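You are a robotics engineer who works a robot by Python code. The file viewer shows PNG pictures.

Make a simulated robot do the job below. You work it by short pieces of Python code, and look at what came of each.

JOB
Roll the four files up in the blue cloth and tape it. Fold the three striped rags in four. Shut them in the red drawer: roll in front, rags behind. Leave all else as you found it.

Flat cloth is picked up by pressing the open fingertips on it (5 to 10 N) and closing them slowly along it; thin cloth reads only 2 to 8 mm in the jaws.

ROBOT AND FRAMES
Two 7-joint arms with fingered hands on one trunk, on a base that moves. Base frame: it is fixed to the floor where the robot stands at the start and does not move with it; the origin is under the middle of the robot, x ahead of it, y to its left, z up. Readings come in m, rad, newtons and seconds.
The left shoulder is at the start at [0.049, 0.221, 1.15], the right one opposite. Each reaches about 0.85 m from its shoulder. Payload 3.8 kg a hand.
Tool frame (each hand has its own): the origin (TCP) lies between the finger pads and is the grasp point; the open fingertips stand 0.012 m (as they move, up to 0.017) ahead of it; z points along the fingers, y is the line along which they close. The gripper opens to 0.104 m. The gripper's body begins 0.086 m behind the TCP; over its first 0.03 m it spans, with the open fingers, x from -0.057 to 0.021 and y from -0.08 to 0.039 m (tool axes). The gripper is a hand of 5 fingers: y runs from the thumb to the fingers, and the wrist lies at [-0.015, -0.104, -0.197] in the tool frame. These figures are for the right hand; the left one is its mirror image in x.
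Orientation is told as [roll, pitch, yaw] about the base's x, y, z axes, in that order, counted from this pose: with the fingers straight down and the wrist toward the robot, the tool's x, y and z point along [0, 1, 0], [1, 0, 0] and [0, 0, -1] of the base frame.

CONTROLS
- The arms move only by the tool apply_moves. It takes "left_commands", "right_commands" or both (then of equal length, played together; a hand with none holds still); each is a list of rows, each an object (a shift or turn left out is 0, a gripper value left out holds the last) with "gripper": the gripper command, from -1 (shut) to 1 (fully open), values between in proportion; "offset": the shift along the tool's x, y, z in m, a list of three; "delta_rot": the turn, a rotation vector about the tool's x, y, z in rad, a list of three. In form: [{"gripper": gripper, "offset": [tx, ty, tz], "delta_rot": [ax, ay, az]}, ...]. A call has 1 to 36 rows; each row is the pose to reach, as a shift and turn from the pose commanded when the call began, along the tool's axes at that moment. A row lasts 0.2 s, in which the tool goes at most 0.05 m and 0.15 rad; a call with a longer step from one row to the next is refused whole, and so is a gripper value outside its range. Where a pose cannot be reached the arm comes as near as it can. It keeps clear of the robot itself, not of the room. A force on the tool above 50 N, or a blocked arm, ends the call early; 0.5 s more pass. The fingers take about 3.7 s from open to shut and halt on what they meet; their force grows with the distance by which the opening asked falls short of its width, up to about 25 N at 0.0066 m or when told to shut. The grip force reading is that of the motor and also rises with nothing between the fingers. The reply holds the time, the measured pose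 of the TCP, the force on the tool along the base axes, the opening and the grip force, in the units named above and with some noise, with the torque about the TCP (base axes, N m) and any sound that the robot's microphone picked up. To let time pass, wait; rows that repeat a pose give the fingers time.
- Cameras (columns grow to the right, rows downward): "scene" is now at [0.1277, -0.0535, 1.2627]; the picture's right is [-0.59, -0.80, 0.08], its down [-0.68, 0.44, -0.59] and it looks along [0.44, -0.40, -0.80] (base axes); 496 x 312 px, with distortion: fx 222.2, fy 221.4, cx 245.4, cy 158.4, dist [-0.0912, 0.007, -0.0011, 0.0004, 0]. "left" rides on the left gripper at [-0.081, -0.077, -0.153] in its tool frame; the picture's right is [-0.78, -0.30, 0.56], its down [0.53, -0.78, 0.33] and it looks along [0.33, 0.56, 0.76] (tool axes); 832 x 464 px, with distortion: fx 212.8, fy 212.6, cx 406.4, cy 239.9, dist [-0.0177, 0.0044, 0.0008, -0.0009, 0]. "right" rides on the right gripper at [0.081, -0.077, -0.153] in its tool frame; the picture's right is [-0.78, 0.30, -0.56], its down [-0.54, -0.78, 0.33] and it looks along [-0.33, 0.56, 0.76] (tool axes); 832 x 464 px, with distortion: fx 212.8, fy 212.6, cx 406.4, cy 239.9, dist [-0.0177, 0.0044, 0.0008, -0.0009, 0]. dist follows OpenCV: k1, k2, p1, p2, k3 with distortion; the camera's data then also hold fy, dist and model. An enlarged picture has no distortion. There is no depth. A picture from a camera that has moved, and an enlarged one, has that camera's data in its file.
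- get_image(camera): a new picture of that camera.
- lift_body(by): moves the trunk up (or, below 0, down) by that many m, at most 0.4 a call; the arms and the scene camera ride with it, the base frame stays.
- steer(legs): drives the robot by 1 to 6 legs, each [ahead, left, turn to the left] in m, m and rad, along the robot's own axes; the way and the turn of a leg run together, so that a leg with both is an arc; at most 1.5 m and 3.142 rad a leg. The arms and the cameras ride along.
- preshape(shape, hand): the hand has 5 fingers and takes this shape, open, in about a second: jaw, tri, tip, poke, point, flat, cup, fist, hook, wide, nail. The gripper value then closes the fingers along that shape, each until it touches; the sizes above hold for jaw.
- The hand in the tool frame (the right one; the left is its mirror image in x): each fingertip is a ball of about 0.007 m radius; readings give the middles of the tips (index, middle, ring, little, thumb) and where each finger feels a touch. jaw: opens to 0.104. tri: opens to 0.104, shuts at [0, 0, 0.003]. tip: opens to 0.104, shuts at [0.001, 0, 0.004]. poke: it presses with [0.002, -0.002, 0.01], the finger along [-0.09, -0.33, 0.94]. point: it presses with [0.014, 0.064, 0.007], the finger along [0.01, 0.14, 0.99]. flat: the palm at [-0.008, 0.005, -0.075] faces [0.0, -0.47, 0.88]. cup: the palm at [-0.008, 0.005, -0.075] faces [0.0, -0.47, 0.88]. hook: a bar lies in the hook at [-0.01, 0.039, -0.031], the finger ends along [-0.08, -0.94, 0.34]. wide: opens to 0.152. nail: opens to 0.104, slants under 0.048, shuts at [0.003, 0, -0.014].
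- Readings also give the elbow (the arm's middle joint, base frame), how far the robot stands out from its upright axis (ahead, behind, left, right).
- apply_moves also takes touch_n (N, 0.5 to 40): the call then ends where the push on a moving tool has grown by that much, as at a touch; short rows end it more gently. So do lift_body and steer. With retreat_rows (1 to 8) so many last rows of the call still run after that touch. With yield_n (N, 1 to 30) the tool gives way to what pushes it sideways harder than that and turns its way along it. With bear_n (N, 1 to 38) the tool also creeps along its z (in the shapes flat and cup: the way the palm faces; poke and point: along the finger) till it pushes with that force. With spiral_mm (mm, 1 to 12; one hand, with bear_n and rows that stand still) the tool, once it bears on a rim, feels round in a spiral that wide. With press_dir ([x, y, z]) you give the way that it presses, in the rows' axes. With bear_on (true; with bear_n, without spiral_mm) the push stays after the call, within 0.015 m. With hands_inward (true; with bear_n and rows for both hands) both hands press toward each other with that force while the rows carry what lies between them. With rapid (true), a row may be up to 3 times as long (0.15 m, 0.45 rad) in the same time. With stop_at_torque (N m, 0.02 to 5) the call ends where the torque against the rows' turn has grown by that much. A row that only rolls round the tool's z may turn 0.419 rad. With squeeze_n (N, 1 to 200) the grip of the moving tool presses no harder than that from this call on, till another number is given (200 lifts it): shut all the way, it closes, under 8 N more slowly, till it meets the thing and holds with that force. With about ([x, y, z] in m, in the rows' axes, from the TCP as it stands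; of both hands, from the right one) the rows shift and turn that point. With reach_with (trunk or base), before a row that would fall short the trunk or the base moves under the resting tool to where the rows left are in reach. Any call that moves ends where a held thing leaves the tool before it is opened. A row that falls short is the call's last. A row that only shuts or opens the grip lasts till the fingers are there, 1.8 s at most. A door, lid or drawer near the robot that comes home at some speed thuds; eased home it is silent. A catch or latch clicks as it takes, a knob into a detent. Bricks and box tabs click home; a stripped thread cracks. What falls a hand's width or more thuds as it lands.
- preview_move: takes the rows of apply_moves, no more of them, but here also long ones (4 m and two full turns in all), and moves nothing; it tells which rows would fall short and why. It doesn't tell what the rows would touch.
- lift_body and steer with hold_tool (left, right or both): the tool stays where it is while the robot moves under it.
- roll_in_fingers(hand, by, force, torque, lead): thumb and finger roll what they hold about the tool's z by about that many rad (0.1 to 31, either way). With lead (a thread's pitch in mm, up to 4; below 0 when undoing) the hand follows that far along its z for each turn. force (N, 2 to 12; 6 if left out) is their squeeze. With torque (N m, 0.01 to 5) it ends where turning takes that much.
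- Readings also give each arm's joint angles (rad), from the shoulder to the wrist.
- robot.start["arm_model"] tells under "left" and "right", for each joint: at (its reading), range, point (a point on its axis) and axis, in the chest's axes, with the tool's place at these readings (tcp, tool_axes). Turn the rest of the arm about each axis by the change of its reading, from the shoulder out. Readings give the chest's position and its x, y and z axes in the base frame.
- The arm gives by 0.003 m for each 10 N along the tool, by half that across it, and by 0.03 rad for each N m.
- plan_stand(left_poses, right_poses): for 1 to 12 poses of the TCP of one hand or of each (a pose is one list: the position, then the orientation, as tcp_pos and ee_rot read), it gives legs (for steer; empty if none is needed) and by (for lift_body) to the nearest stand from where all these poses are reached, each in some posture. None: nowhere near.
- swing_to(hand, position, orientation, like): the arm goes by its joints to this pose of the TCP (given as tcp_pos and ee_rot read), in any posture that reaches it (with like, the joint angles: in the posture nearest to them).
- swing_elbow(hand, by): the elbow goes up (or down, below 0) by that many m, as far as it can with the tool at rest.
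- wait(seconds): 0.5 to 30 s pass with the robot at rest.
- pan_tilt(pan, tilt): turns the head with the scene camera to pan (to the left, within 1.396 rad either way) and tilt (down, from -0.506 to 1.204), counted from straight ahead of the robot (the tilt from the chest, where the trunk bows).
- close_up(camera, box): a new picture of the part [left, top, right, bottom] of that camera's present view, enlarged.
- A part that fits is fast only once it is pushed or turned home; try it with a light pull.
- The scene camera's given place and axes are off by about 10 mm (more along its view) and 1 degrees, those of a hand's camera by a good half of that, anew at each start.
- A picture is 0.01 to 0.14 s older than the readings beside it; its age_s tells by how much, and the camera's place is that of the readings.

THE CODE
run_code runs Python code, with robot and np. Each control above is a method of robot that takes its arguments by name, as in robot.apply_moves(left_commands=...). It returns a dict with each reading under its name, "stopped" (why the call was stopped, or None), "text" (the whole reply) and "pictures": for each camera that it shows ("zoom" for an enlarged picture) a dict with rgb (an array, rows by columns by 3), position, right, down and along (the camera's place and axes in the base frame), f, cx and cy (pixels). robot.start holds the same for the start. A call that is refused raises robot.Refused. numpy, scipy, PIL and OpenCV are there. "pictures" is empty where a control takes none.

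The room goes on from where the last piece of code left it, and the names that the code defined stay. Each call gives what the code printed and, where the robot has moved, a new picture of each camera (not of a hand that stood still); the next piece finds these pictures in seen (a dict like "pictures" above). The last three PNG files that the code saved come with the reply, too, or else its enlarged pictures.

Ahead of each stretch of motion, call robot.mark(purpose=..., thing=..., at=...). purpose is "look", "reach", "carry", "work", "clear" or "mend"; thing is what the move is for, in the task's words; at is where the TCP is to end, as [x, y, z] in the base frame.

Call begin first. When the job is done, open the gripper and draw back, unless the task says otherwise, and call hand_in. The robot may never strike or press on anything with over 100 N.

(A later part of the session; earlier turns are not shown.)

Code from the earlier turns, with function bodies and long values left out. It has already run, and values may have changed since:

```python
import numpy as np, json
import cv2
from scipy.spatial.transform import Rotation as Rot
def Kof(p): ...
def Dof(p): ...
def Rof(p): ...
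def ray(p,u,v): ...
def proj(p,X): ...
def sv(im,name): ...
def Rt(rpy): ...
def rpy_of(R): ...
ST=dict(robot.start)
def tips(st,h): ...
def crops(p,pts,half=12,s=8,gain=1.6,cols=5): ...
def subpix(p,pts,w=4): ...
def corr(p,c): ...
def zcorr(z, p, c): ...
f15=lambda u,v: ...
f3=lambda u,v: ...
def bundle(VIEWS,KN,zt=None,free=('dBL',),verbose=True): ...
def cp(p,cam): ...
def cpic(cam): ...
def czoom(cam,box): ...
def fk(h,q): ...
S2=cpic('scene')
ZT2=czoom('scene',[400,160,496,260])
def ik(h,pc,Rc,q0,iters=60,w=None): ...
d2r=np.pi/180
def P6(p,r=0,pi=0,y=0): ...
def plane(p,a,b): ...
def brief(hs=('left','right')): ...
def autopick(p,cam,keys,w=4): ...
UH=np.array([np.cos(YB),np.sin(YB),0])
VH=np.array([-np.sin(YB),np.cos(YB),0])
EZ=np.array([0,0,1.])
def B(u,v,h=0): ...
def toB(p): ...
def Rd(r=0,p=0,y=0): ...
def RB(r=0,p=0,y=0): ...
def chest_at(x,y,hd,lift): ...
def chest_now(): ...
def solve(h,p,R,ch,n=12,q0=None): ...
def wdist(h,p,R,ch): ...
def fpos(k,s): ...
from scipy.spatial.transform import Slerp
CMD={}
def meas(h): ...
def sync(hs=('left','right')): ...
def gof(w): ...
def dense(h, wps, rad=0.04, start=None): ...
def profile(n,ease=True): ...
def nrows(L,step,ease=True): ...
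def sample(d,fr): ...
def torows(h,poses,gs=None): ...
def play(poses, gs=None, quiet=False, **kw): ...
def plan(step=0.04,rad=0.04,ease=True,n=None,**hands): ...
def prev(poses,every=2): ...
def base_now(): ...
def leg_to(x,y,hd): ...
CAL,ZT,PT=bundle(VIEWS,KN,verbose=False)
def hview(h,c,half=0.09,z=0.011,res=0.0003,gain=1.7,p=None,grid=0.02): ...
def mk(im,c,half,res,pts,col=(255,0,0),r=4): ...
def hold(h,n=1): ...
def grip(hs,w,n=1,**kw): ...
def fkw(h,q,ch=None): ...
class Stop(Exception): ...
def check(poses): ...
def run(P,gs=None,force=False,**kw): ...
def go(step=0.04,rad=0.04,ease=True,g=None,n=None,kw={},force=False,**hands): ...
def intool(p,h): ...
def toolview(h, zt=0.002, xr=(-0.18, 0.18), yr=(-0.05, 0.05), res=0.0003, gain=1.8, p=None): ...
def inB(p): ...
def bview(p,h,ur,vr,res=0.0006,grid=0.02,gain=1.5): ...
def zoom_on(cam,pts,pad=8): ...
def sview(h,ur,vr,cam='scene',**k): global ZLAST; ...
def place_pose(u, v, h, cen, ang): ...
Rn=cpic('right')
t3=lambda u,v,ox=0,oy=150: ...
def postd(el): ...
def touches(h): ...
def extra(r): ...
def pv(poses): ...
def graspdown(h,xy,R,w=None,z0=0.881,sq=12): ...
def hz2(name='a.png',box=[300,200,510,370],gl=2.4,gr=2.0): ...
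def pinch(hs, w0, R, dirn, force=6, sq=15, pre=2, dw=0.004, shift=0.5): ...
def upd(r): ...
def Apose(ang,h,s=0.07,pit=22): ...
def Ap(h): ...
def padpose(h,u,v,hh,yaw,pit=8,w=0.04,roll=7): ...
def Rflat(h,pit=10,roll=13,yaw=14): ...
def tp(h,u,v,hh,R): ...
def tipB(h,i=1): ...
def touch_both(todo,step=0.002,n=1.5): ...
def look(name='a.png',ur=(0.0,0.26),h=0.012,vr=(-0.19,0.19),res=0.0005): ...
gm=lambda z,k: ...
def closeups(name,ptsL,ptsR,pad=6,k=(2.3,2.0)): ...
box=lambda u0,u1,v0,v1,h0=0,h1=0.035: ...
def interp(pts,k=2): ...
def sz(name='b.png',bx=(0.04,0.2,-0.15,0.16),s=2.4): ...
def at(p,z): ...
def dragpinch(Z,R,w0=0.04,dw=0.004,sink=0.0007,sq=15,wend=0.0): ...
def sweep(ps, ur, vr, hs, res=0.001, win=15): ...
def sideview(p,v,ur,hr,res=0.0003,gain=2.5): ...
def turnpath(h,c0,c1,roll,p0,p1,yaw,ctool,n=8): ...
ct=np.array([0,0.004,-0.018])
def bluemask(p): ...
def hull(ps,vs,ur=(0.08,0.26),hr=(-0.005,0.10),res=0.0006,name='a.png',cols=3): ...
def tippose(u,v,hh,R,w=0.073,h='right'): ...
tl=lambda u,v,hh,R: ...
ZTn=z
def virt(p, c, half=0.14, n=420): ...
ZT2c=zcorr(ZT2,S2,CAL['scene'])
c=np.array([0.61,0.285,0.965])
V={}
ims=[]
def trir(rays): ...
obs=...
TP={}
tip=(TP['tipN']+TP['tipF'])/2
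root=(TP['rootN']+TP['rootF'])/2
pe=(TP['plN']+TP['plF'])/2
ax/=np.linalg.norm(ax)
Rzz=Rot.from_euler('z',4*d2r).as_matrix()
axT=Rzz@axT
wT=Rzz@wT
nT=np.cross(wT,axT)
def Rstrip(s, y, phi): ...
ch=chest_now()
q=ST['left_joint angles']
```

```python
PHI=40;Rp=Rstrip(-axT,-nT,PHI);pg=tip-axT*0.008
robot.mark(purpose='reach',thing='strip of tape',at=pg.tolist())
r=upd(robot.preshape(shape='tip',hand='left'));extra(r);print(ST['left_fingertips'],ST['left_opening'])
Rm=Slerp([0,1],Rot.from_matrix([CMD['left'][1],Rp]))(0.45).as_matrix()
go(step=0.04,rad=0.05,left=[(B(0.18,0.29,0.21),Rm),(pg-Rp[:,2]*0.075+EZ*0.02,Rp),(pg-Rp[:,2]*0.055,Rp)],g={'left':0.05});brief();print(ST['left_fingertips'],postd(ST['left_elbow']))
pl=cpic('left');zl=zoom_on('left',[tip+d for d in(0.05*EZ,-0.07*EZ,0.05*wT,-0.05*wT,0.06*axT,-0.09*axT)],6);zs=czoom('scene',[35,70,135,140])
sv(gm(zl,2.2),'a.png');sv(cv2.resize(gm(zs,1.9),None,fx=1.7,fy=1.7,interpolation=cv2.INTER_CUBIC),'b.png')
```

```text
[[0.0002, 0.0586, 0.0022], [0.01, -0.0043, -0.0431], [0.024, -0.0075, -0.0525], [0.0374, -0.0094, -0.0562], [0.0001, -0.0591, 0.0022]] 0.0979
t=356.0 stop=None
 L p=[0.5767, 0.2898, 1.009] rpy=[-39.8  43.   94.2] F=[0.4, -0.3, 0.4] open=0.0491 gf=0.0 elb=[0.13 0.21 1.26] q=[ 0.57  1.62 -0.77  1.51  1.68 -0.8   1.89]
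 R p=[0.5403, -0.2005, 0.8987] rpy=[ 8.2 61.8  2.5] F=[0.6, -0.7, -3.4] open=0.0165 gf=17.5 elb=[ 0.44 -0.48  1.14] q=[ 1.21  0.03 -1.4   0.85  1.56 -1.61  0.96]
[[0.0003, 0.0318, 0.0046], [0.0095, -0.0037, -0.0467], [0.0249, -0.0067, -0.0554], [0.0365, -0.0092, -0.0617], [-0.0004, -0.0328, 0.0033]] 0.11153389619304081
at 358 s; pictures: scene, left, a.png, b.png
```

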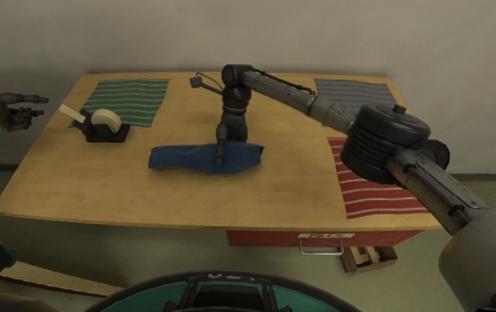

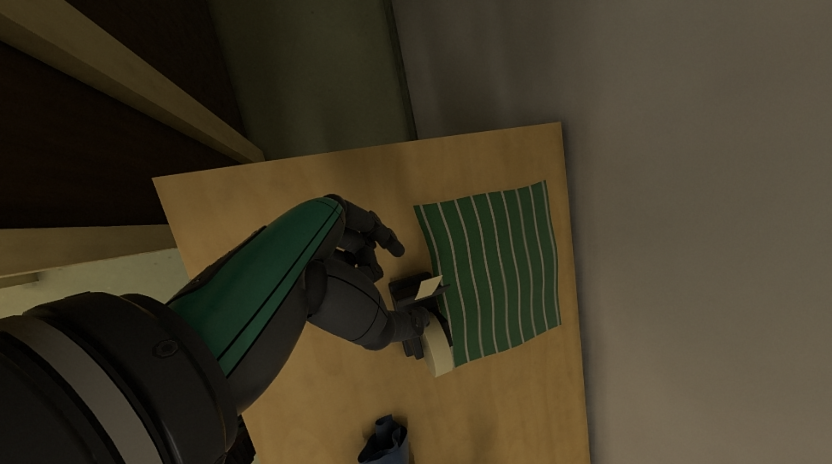

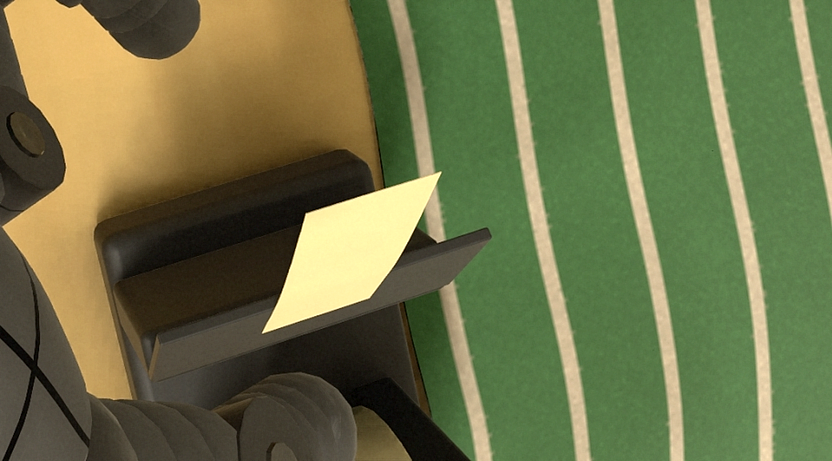

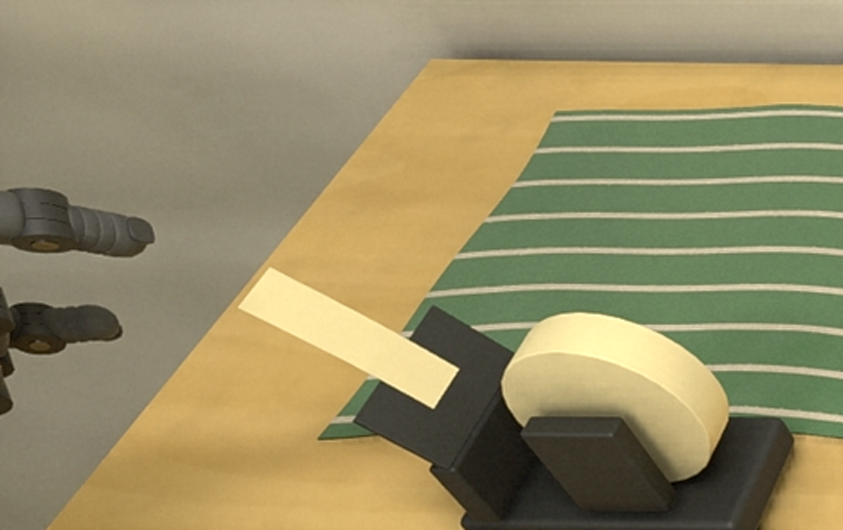

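```python
def rr(p,uv):
    d=ray(p,[uv]) if False else None
    o=np.array(p['position']);R=Rof(p);K=Kof(p)
    x=cv2.undistortPoints(np.array([[uv]],float),K,np.array(Dof(p),float))[0,0]
    return o,R@np.array([x[0],x[1],1.])
k=1/1.7
ob={'tipN':((306,212),(238,307)),'tipF':((441,171),(270,267)),'rootN':((262,334),(434,409)),'rootF':((369,299),(460,369)),'plN':((159,335),(356,419)),'plF':((492,236),(434,306))}
T2={}
for n_,(a,b) in ob.items():
    x,e=trir([rr(zl,a),rr(zs,((b[0]+.5)*k-.5,(b[1]+.5)*k-.5))]);T2[n_]=x;print(n_,np.round(x,4),e)
ft=tips(ST,'left');print(ft[[0,4]],(proj(zs,ft[[0,4]])+.5)*1.7,proj(zl,ft[[0,4]]))
tip2=(T2['tipN']+T2['tipF'])/2;root2=(T2['rootN']+T2['rootF'])/2;a=tip2-root2;print(tip2,np.linalg.norm(a),a/np.linalg.norm(a),T2['tipF']-T2['tipN'])
```

```text
tipN [0.6013 0.2744 0.9794] [0.0027, 0.0027]
tipF [0.6252 0.2772 0.9791] [0.0028, 0.0028]
rootN [0.6059 0.2314 0.9239] [0.0026, 0.0026]
rootF [0.6299 0.2341 0.9237] [0.0029, 0.0029]
plN [0.5827 0.2417 0.9394] [0.0033, 0.0033]
plF [0.6514 0.2488 0.939 ] [0.0027, 0.0027]
[[0.5779 0.3107 0.9846]
 [0.581  0.2645 1.0297]] [[ 97.8854 334.7588]
 [119.8133 245.844 ]] [[164.7005  19.2204]
 [306.3135 441.4573]]
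[0.6132 0.2758 0.9792] 0.070334799449372 [-0.0669  0.6117  0.7883] [ 0.0239  0.0027 -0.0003]
at 358 s; pictures: none, as the robot has not moved
```

```python
for n_,(a,b) in ob.items():
    x,e=trir([ray(zl,*a),ray(zs,(b[0]-12+.5)*k-.5,(b[1]+10+.5)*k-.5)]);T2[n_]=x;print(n_,np.round(x,4),e)
tip2=(T2['tipN']+T2['tipF'])/2;root2=(T2['rootN']+T2['rootF'])/2;a=tip2-root2;print(tip2,np.linalg.norm(a),a/np.linalg.norm(a),T2['tipF']-T2['tipN'])
im=gm(zl,2.2).copy()
for t in ft[[0,4]]:
    uv=proj(zl,[t])[0];cv2.circle(im,(int(uv[0]),int(uv[1])),int(0.007*zl['f']/((t-zl['position'])@zl['along'])),(255,0,0),1)
sv(im,'a.png')
```

```text
tipN [0.5985 0.2757 0.9796] [0.0001, 0.0001]
tipF [0.6221 0.2785 0.9795] [0.0, 0.0]
rootN [0.6029 0.233  0.9243] [0.0003, 0.0003]
rootF [0.6267 0.2358 0.9242] [0.0001, 0.0001]
plN [0.58   0.2431 0.9394] [0.0004, 0.0004]
plF [0.648  0.2504 0.9397] [0.0003, 0.0003]
[0.6103 0.2771 0.9795] 0.07001692276965296 [-0.0647  0.6101  0.7897] [ 0.0236  0.0028 -0.    ]
at 358 s; pictures: a.png
```

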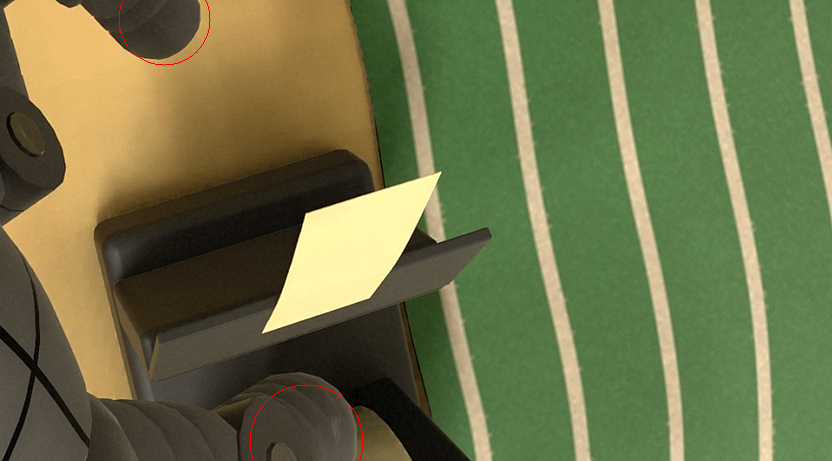

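```python
Rzz=Rot.from_euler('z',6.3*d2r).as_matrix();axT=Rzz@np.array([0,np.cos(50*d2r),np.sin(50*d2r)]);wT=Rzz@np.array([1.,0,0]);nT=np.cross(wT,axT)
Rp=Rstrip(-axT,-nT,PHI);pin=tip2-axT*0.008-wT*0.001;pg=pin-Rp[:,2]*0.004
robot.mark(purpose='reach',thing='strip of tape',at=pg.tolist())
go(step=0.012,rad=0.015,left=[(pg-Rp[:,2]*0.025,Rp),(pg,Rp)],g={'left':0.03});brief(['left'])
za=zoom_on('left',[pin+d for d in(0.03*EZ,-0.05*EZ,0.04*wT,-0.04*wT,0.04*nT,-0.04*nT)],6);zsa=czoom('scene',[35,70,135,140])
r=play({'left':hold('left',8)},{'left':[gof(w) for w in(0.024,0.018,0.013,0.008,0.004)]+[-1]*3},squeeze_n=10);brief(['left']);print(ST['left_touch'],ST['left_fingertips'])
zb=zoom_on('left',[pin+d for d in(0.03*EZ,-0.05*EZ,0.04*wT,-0.04*wT,0.04*nT,-0.04*nT)],6);zsb=czoom('scene',[35,70,135,140])
sv(np.vstack([gm(za,2.2),gm(zb,2.2)]),'a.png');sv(np.hstack([gm(zsa,1.9),gm(zsb,1.9)]),'b.png')
```

```text
t=359.7 stop=None
 L p=[0.6035, 0.2743, 0.974] rpy=[-39.5  40.1  96.7] F=[0.1, -0.4, 0.3] open=0.0299 gf=0.2 elb=[0.15 0.21 1.23] q=[ 0.58  1.48 -0.75  1.5   1.4  -0.82  2.08]
  > left_mean force: [0.15, -0.29, 0.37]
  > right_mean force: [0.56, -0.69, -3.45]
t=367.1 stop=None
 L p=[0.6034, 0.2746, 0.9742] rpy=[-39.6  40.1  96.6] F=[0.1, -0.2, 0.4] open=0.0002 gf=10.4 elb=[0.15 0.21 1.23] q=[ 0.58  1.48 -0.75  1.5   1.4  -0.82  2.08]
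None [[-0.0007, 0.0055, 0.0042], [0.0081, -0.0033, -0.0572], [0.0245, -0.0072, -0.0644], [0.0369, -0.0073, -0.0687], [0.0, -0.0074, 0.0024]]
at 367 s; pictures: scene, left, a.png, b.png
```

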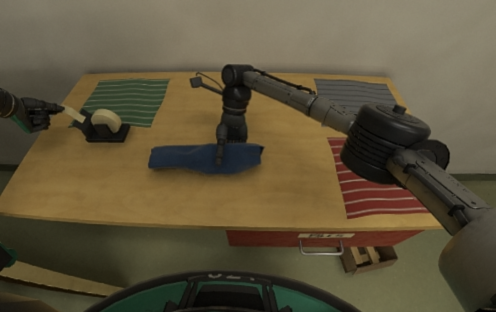

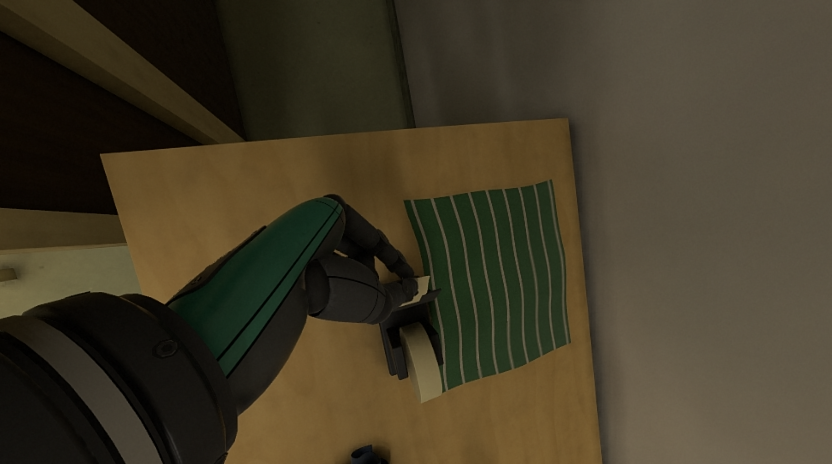

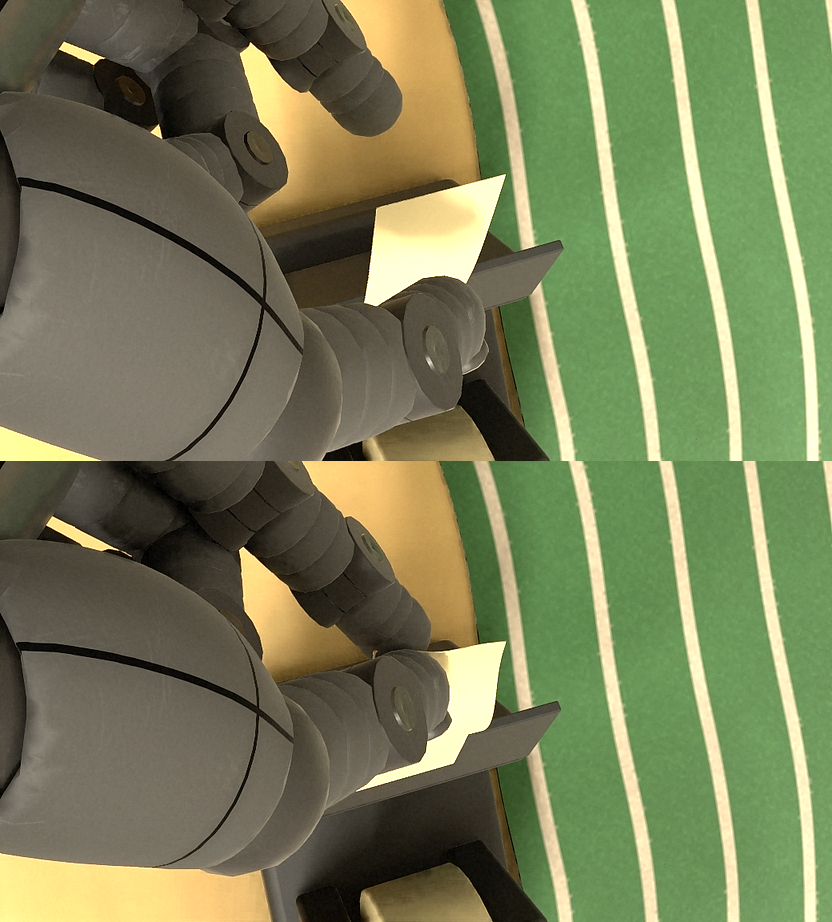

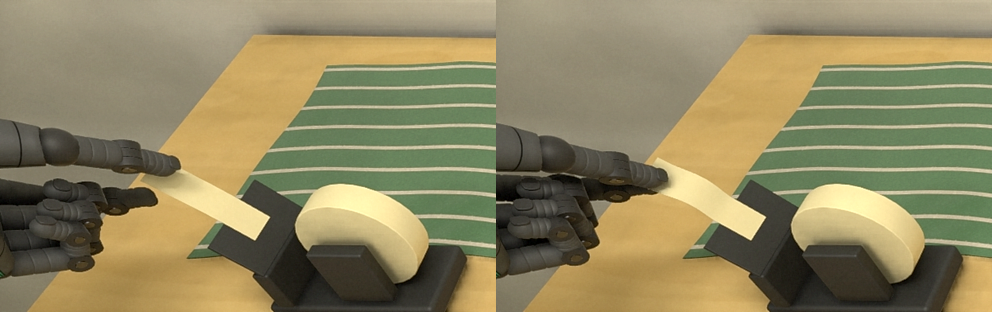

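```python
robot.mark(purpose='work',thing='peel the strip of tape off the dispenser',at=(pg+nT*0.06).tolist())
p0=CMD['left'][0].copy();e0=p0-axT*0.042
Qx=lambda a:Rot.from_rotvec(wT*a*d2r).as_matrix()
W=[(e0+r_*(np.cos(a*d2r)*axT+np.sin(a*d2r)*nT),Qx(a*0.5)@Rp) for r_,a in((0.043,20),(0.046,38),(0.052,50))]
go(step=0.006,rad=0.01,left=W);brief(['left'])
zsa=czoom('scene',[35,70,135,140]);za=zoom_on('left',[pin+d for d in(0.05*EZ,-0.05*EZ,0.04*wT,-0.04*wT,0.06*nT,-0.02*nT)],6)
sv(gm(za,2.2),'a.png');sv(cv2.resize(gm(zsa,1.9),None,fx=1.7,fy=1.7,interpolation=cv2.INTER_CUBIC),'b.png')
```

```text
t=372.4 stop=None
 L p=[0.6076, 0.2385, 0.9915] rpy=[-39.5  14.9  96.5] F=[0.2, -0.4, -2.6] open=0.0000 gf=9.8 elb=[0.16 0.21 1.22] q=[ 0.61  1.44 -0.76  1.81  0.71 -1.11  2.47]
at 372 s; pictures: scene, left, a.png, b.png
```

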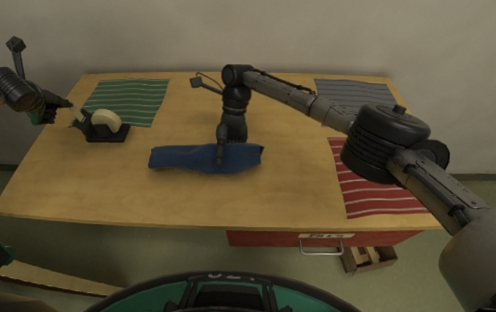

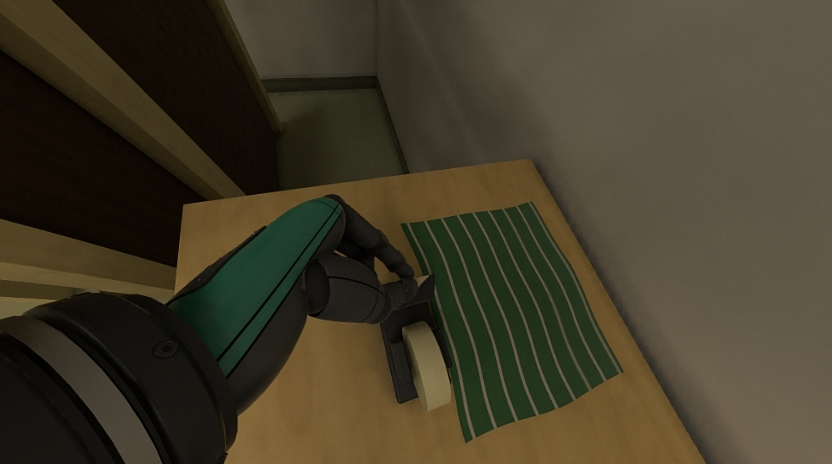

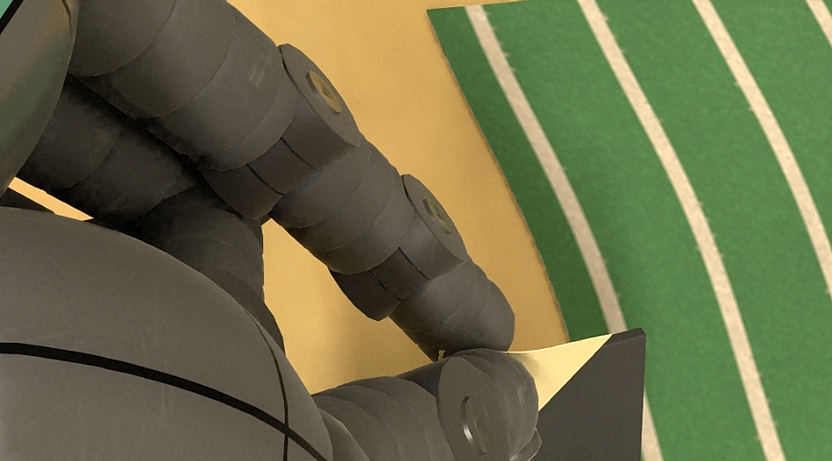

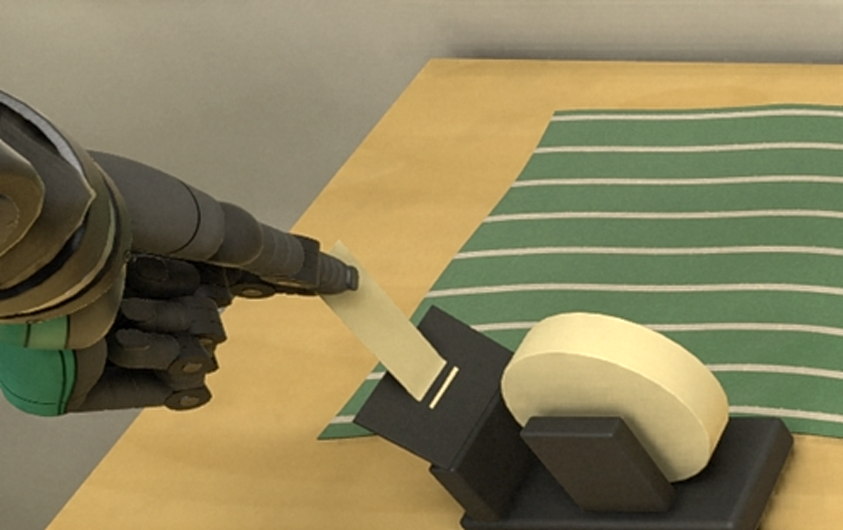

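```python
p0,R0_=CMD['left']
go(step=0.004,rad=0.005,left=[(p0+nT*0.012+EZ*0.003,R0_),(p0+nT*0.018+EZ*0.012,R0_)]);brief(['left'])
zsa=czoom('scene',[35,70,135,140])
sv(cv2.resize(gm(zsa,1.9),None,fx=1.7,fy=1.7,interpolation=cv2.INTER_CUBIC),'b.png')
```

```text
t=374.4 stop=None
 L p=[0.6094, 0.2247, 1.0159] rpy=[-39.6  14.9  96.6] F=[0.2, -0.2, 0.3] open=0.0000 gf=10.1 elb=[0.16 0.21 1.22] q=[ 0.64  1.44 -0.73  1.86  0.74 -1.18  2.46]
at 374 s; pictures: scene, left, b.png
```

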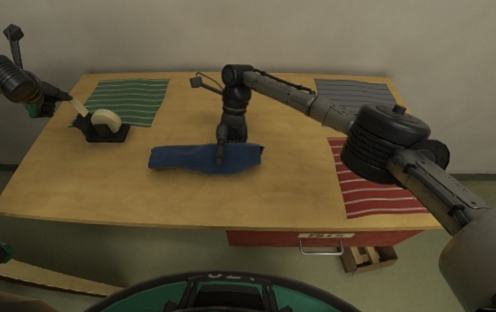

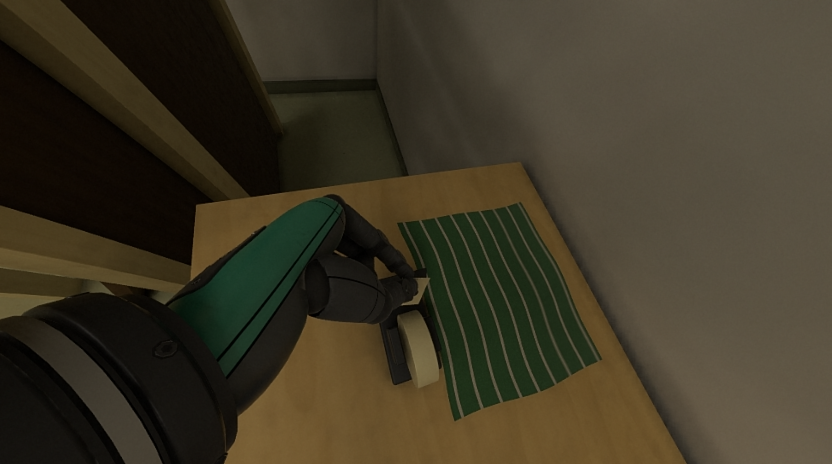

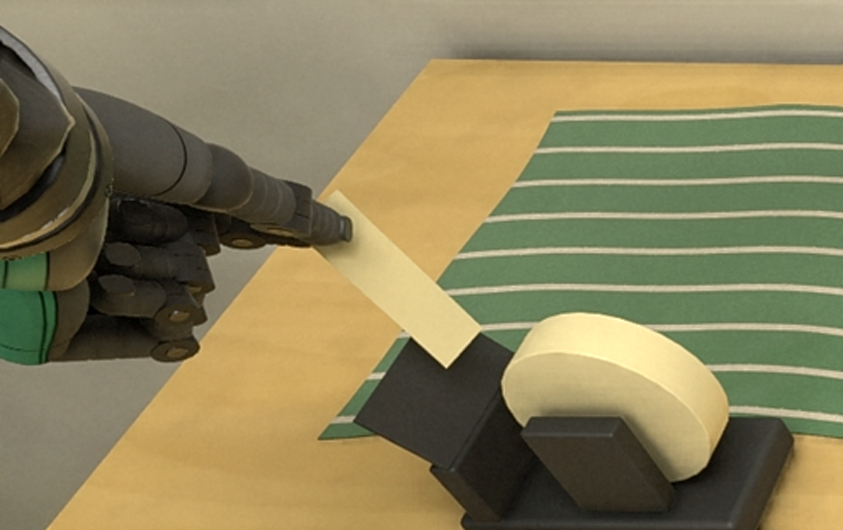

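```python
def Rlay(al,yaw=0):
    Q=Rot.from_euler('z',yaw*d2r).as_matrix();U=Q@UH
    return Rstrip(-U*np.cos(al*d2r)-EZ*np.sin(al*d2r),U*np.sin(al*d2r)-EZ*np.cos(al*d2r),PHI)
R1=Rlay(38);p1=B(0.165,0.03,0.118)
robot.mark(purpose='carry',thing='strip of tape',at=p1.tolist())
p0,R0_=CMD['left'];sl=Slerp([0,1],Rot.from_matrix([R0_,R1]))
go(step=0.035,rad=0.04,left=[(p0+EZ*0.05,sl(0.1).as_matrix()),(B(0.19,0.2,0.19),sl(0.75).as_matrix()),(B(0.17,0.07,0.135),R1),(p1,R1)]);brief()
bx=box(0.09,0.19,-0.04,0.08,0.02,0.12)
zs=zoom_on('scene',bx,3);zl=zoom_on('left',bx,3);zr=zoom_on('right',bx,3)
sv(cv2.resize(gm(zs,1.9),None,fx=2,fy=2,interpolation=cv2.INTER_CUBIC),'a.png');sv(gm(zl,2.6),'b.png');sv(gm(zr,2.4),'c.png')
```

```text
t=378.7 stop=None
 L p=[0.5755, -0.1309, 0.9737] rpy=[-39.4  52.4   6.2] F=[-0.3, 0.1, 0.3] open=0.0000 gf=10.0 elb=[0.3  0.12 1.12] q=[ 0.89  0.76 -0.84  1.5   1.58 -1.53  1.04]
 R p=[0.5404, -0.2005, 0.8986] rpy=[ 8.2 61.8  2.5] F=[0.5, -0.6, -3.4] open=0.0163 gf=17.5 elb=[ 0.44 -0.48  1.14] q=[ 1.21  0.03 -1.4   0.86  1.56 -1.61  0.96]
at 379 s; pictures: scene, left, a.png, b.png, c.png
```

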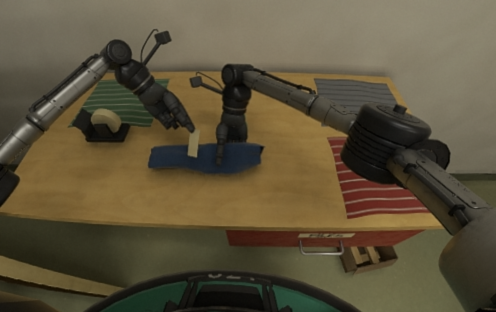

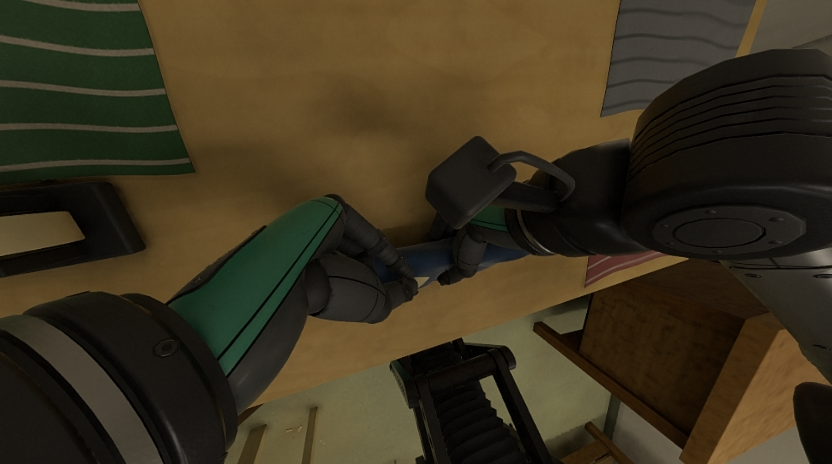

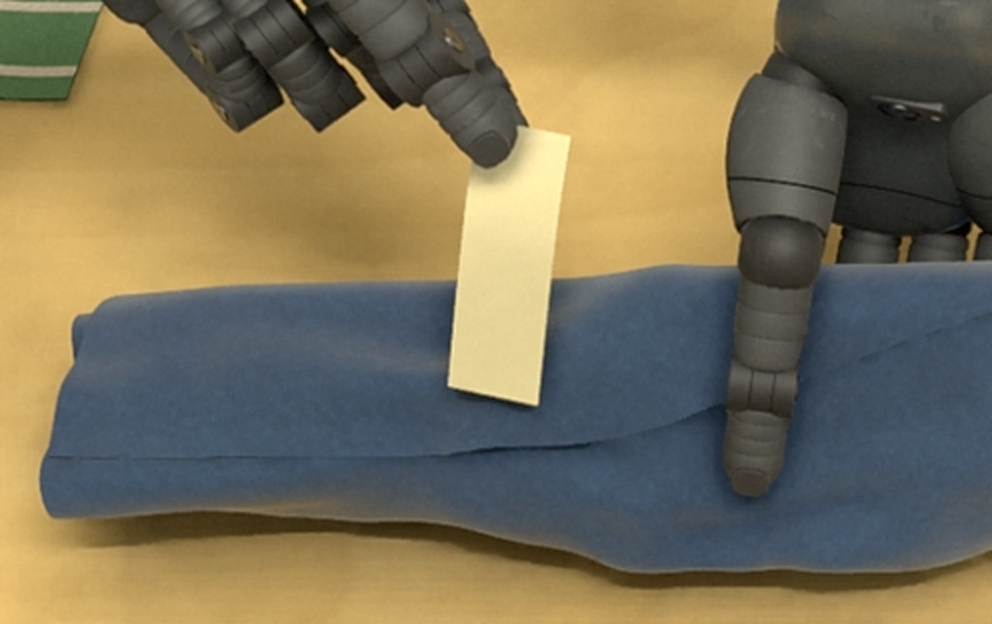

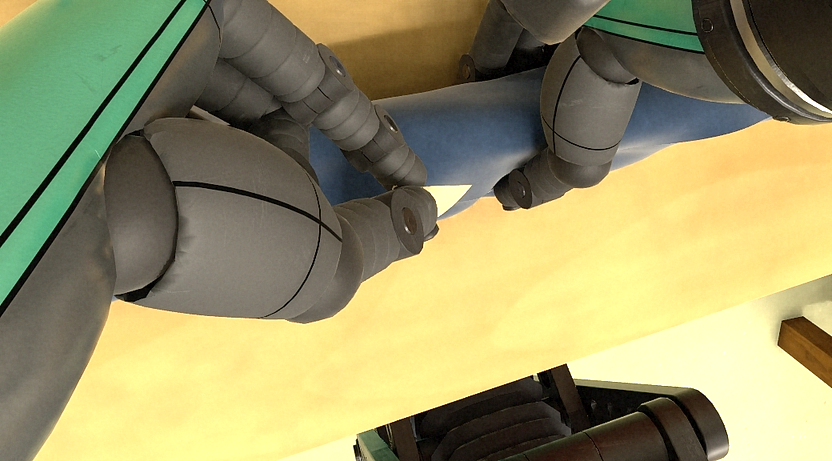

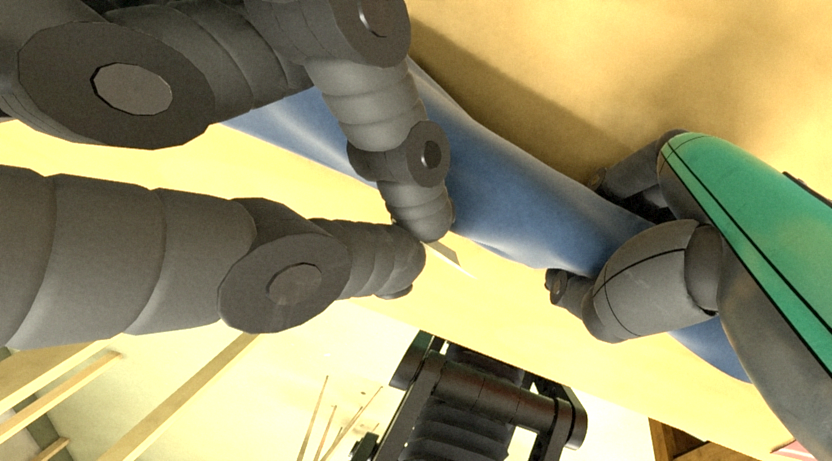

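```python
def onv(p,u_,v_,v):
    o,d=ray(p,u_,v_);o=toB(o);d=np.array([d@UH,d@VH,d[2]]);return o+d*(v-o[1])/d[1]
def onu(p,u_,v_,u):
    o,d=ray(p,u_,v_);o=toB(o);d=np.array([d@UH,d@VH,d[2]]);return o+d*(u-o[0])/d[0]
hull([zs,zl,cpic('right')],[0.04,0.02,0.005,-0.01],ur=(0.07,0.21),hr=(-0.005,0.09),res=0.0003,cols=2,name='a.png')
S=lambda x,y:((x+.5)/2-.5,(y+.5)/2-.5)
for nm,xy in(('seam',(560,446)),('seam2',(620,437)),('seamL',(440,455)),('belly',(590,558)),('front',(600,276)),('tapeL',(447,387)),('tapeR',(538,407)),('tapeTop',(571,136)),('thumbR',(752,470))):
    print(nm,[np.round(onu(zs,*S(*xy),u),3).tolist() for u in(0.10,0.115,0.13,0.145,0.16)])
x,e=trir([ray(zs,*S(571,136)),ray(zl,471,184)]);print(toB(x),e)
x,e=trir([ray(zs,*S(538,407)),ray(zr,476,277)]);print(toB(x),e)
print(np.round([toB(t) for t in tips(ST,'right')],4).tolist(),np.round([toB(t) for t in tips(ST,'left')],4).tolist())
```

```text
seam [[0.1, 0.008, 0.074], [0.115, 0.014, 0.052], [0.13, 0.02, 0.03], [0.145, 0.026, 0.008], [0.16, 0.032, -0.015]]
seam2 [[0.1, -0.007, 0.078], [0.115, -0.002, 0.057], [0.13, 0.003, 0.035], [0.145, 0.008, 0.013], [0.16, 0.014, -0.009]]
seamL [[0.1, 0.039, 0.068], [0.115, 0.047, 0.046], [0.13, 0.054, 0.023], [0.145, 0.062, 0.001], [0.16, 0.069, -0.021]]
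belly [[0.1, 0.009, 0.021], [0.115, 0.015, -0.003], [0.13, 0.021, -0.028], [0.145, 0.027, -0.053], [0.16, 0.033, -0.077]]
front [[0.1, -0.012, 0.141], [0.115, -0.007, 0.122], [0.13, -0.002, 0.104], [0.145, 0.003, 0.085], [0.16, 0.008, 0.066]]
tapeL [[0.1, 0.031, 0.097], [0.115, 0.038, 0.076], [0.13, 0.046, 0.055], [0.145, 0.053, 0.035], [0.16, 0.06, 0.014]]
tapeR [[0.1, 0.011, 0.09], [0.115, 0.017, 0.069], [0.13, 0.023, 0.048], [0.145, 0.029, 0.026], [0.16, 0.035, 0.005]]
tapeTop [[0.1, -0.013, 0.187], [0.115, -0.008, 0.17], [0.13, -0.003, 0.154], [0.145, 0.002, 0.137], [0.16, 0.007, 0.121]]
thumbR [[0.1, -0.039, 0.066], [0.115, -0.035, 0.043], [0.13, -0.031, 0.021], [0.145, -0.027, -0.002], [0.16, -0.024, -0.024]]
[0.162  0.0088 0.1178] [0.0012, 0.0012]
[0.1146 0.0113 0.0703] [0.0051, 0.0051]
[[0.1269, -0.0284, 0.0251], [0.124, -0.0458, 0.0268], [0.1244, -0.0623, 0.0273], [0.134, -0.0795, 0.0275], [0.1174, -0.034, 0.0479]] [[0.1647, 0.0275, 0.1096], [0.1935, 0.0735, 0.1418], [0.188, 0.0923, 0.1408], [0.1833, 0.1048, 0.1396], [0.1581, 0.0291, 0.1208]]
at 379 s; pictures: a.png
```

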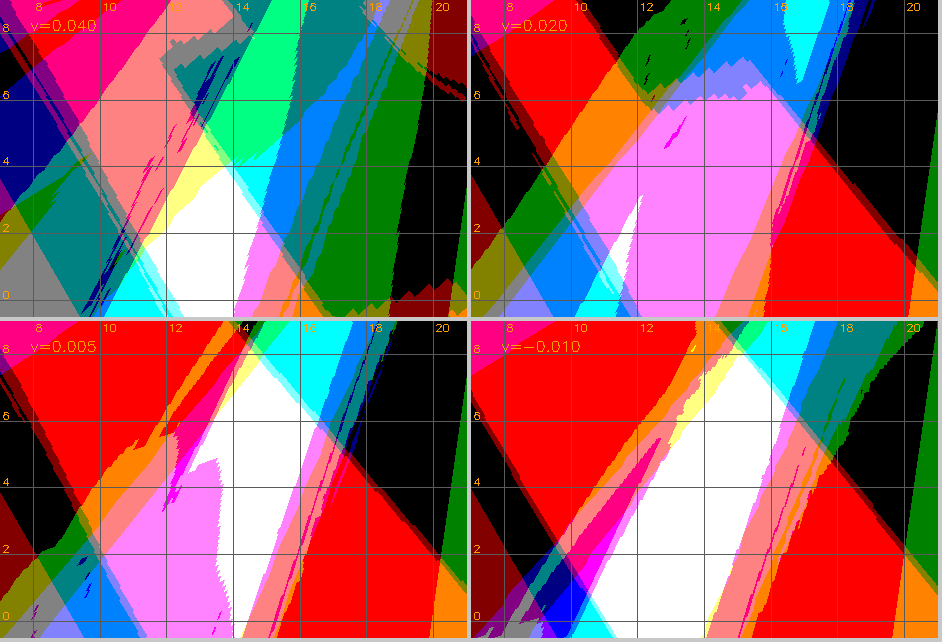

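```python
robot.mark(purpose='work',thing='turn the seam of the roll up for the tape',at=B(0.082,-0.038,0.047).tolist())
c0=toB(CMD['right'][0]+CMD['right'][1]@ct);print(c0)
W=turnpath('right',c0,[0.098,c0[1],0.050],8,62,83,-3,ct,4)
R2=Rlay(28,3)
go(step=0.012,rad=0.0,right=W,left=[(B(0.118,0.024,0.118),R2)]);brief();print(ST['right_touch'])
bx=box(0.04,0.15,-0.04,0.08,0.02,0.12)
zs=zoom_on('scene',bx,3);zl=zoom_on('left',bx,3);zr=zoom_on('right',bx,3)
sv(cv2.resize(gm(zs,1.9),None,fx=2,fy=2,interpolation=cv2.INTER_CUBIC),'a.png');sv(np.vstack([gm(zl,2.6),gm(zr,2.4)]),'b.png')
hull([zs,zl,cpic('right')],[0.04,0.02,0.005,-0.01],ur=(0.03,0.17),hr=(-0.005,0.09),res=0.0003,cols=2,name='c.png')
```

```text
[ 0.14   -0.0383  0.045 ]
t=381.4 stop=None
 L p=[0.5298, -0.1416, 0.974] rpy=[-40.1  62.3   8.4] F=[-0.3, 0.1, 0.3] open=0.0002 gf=9.8 elb=[0.28 0.13 1.12] q=[ 0.83  0.83 -0.85  1.6   1.68 -1.56  1.2 ]
 R p=[0.4979, -0.2044, 0.9099] rpy=[ 7.4 82.6  1.8] F=[0.7, -0.8, -3.6] open=0.0163 gf=18.1 elb=[ 0.43 -0.43  1.14] q=[ 1.2  -0.12 -1.49  0.52  1.85 -1.81  0.84]
[None, None, None, None, [0.0021, -0.0033, -0.005]]
at 382 s; pictures: scene, right, left, a.png, b.png, c.png
```

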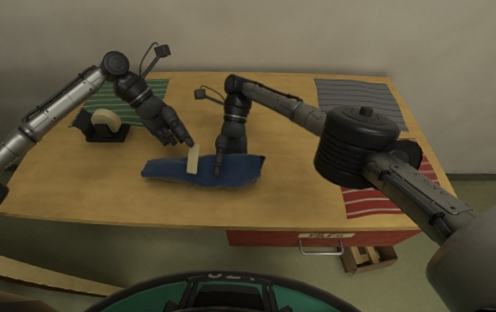

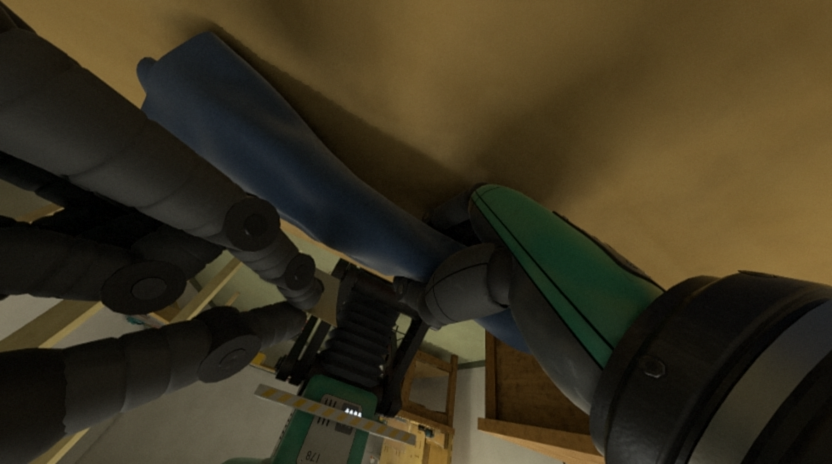

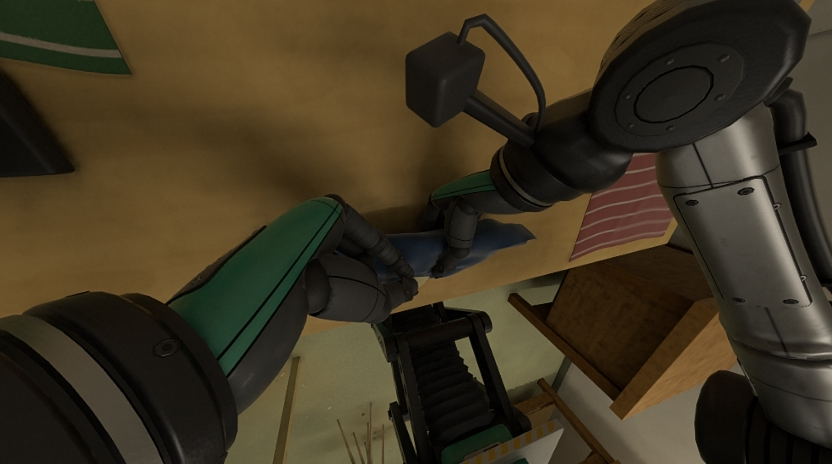

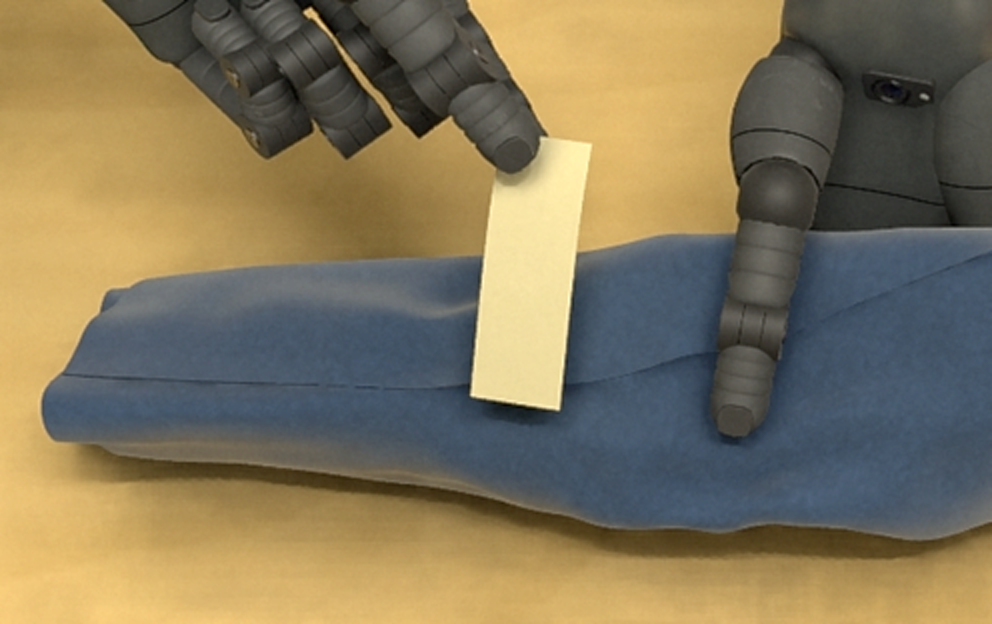

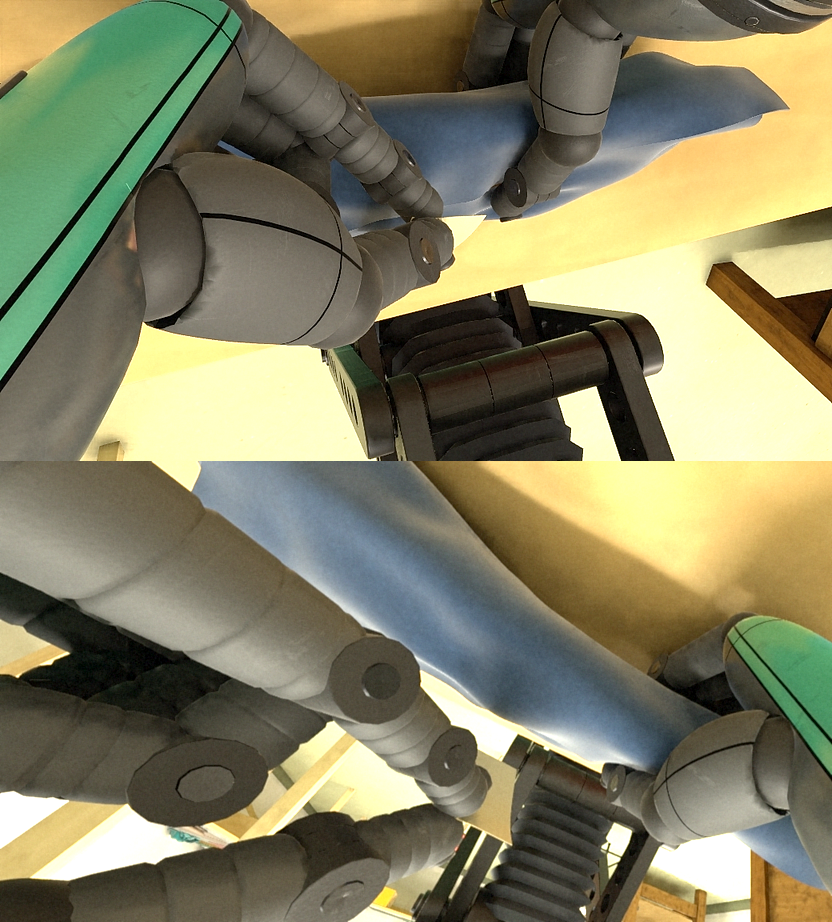

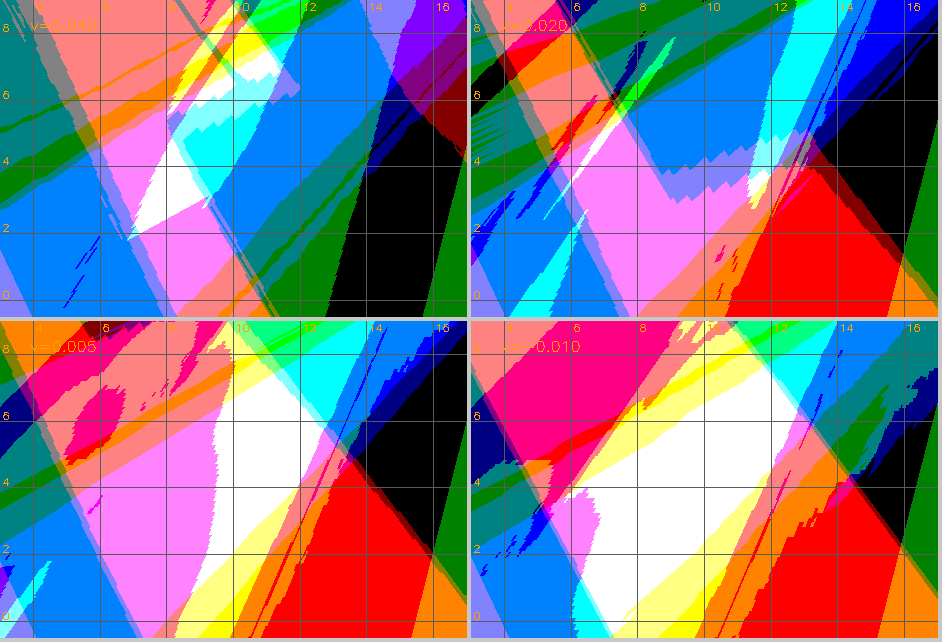

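```python
robot.mark(purpose='work',thing='lay the tape across the seam',at=B(0.110,0.022,0.078).tolist())
go(step=0.008,left=[(B(0.111,0.022,0.092),R2)])
r=go(step=0.002,ease=False,left=[(B(0.110,0.022,0.077),R2)],kw=dict(touch_n=1.5));brief();print(ST['left_touch'])
def look3(bx,k=2):
    global zs,zl,zr
    zs=zoom_on('scene',bx,3);zl=zoom_on('left',bx,3);zr=zoom_on('right',bx,3)
    sv(cv2.resize(gm(zs,1.9),None,fx=k,fy=k,interpolation=cv2.INTER_CUBIC),'a.png');sv(np.vstack([gm(zl,2.6),gm(zr,2.4)]),'b.png')
look3(box(0.04,0.14,-0.04,0.06,0.02,0.09))
```

```text
t=386.1 stop=None
 L p=[0.5214, -0.1443, 0.933] rpy=[-40.1  62.3   8.4] F=[-0.2, -0.2, 0.7] open=0.0002 gf=9.4 elb=[0.27 0.13 1.1 ] q=[ 0.77  0.82 -0.87  1.58  1.64 -1.49  1.15]
 R p=[0.4978, -0.2046, 0.9099] rpy=[ 7.4 82.6  1.7] F=[0.6, -0.7, -3.7] open=0.0163 gf=18.1 elb=[ 0.43 -0.43  1.14] q=[ 1.2  -0.12 -1.49  0.52  1.85 -1.81  0.84]
None
at 386 s; pictures: scene, left, a.png, b.png
```

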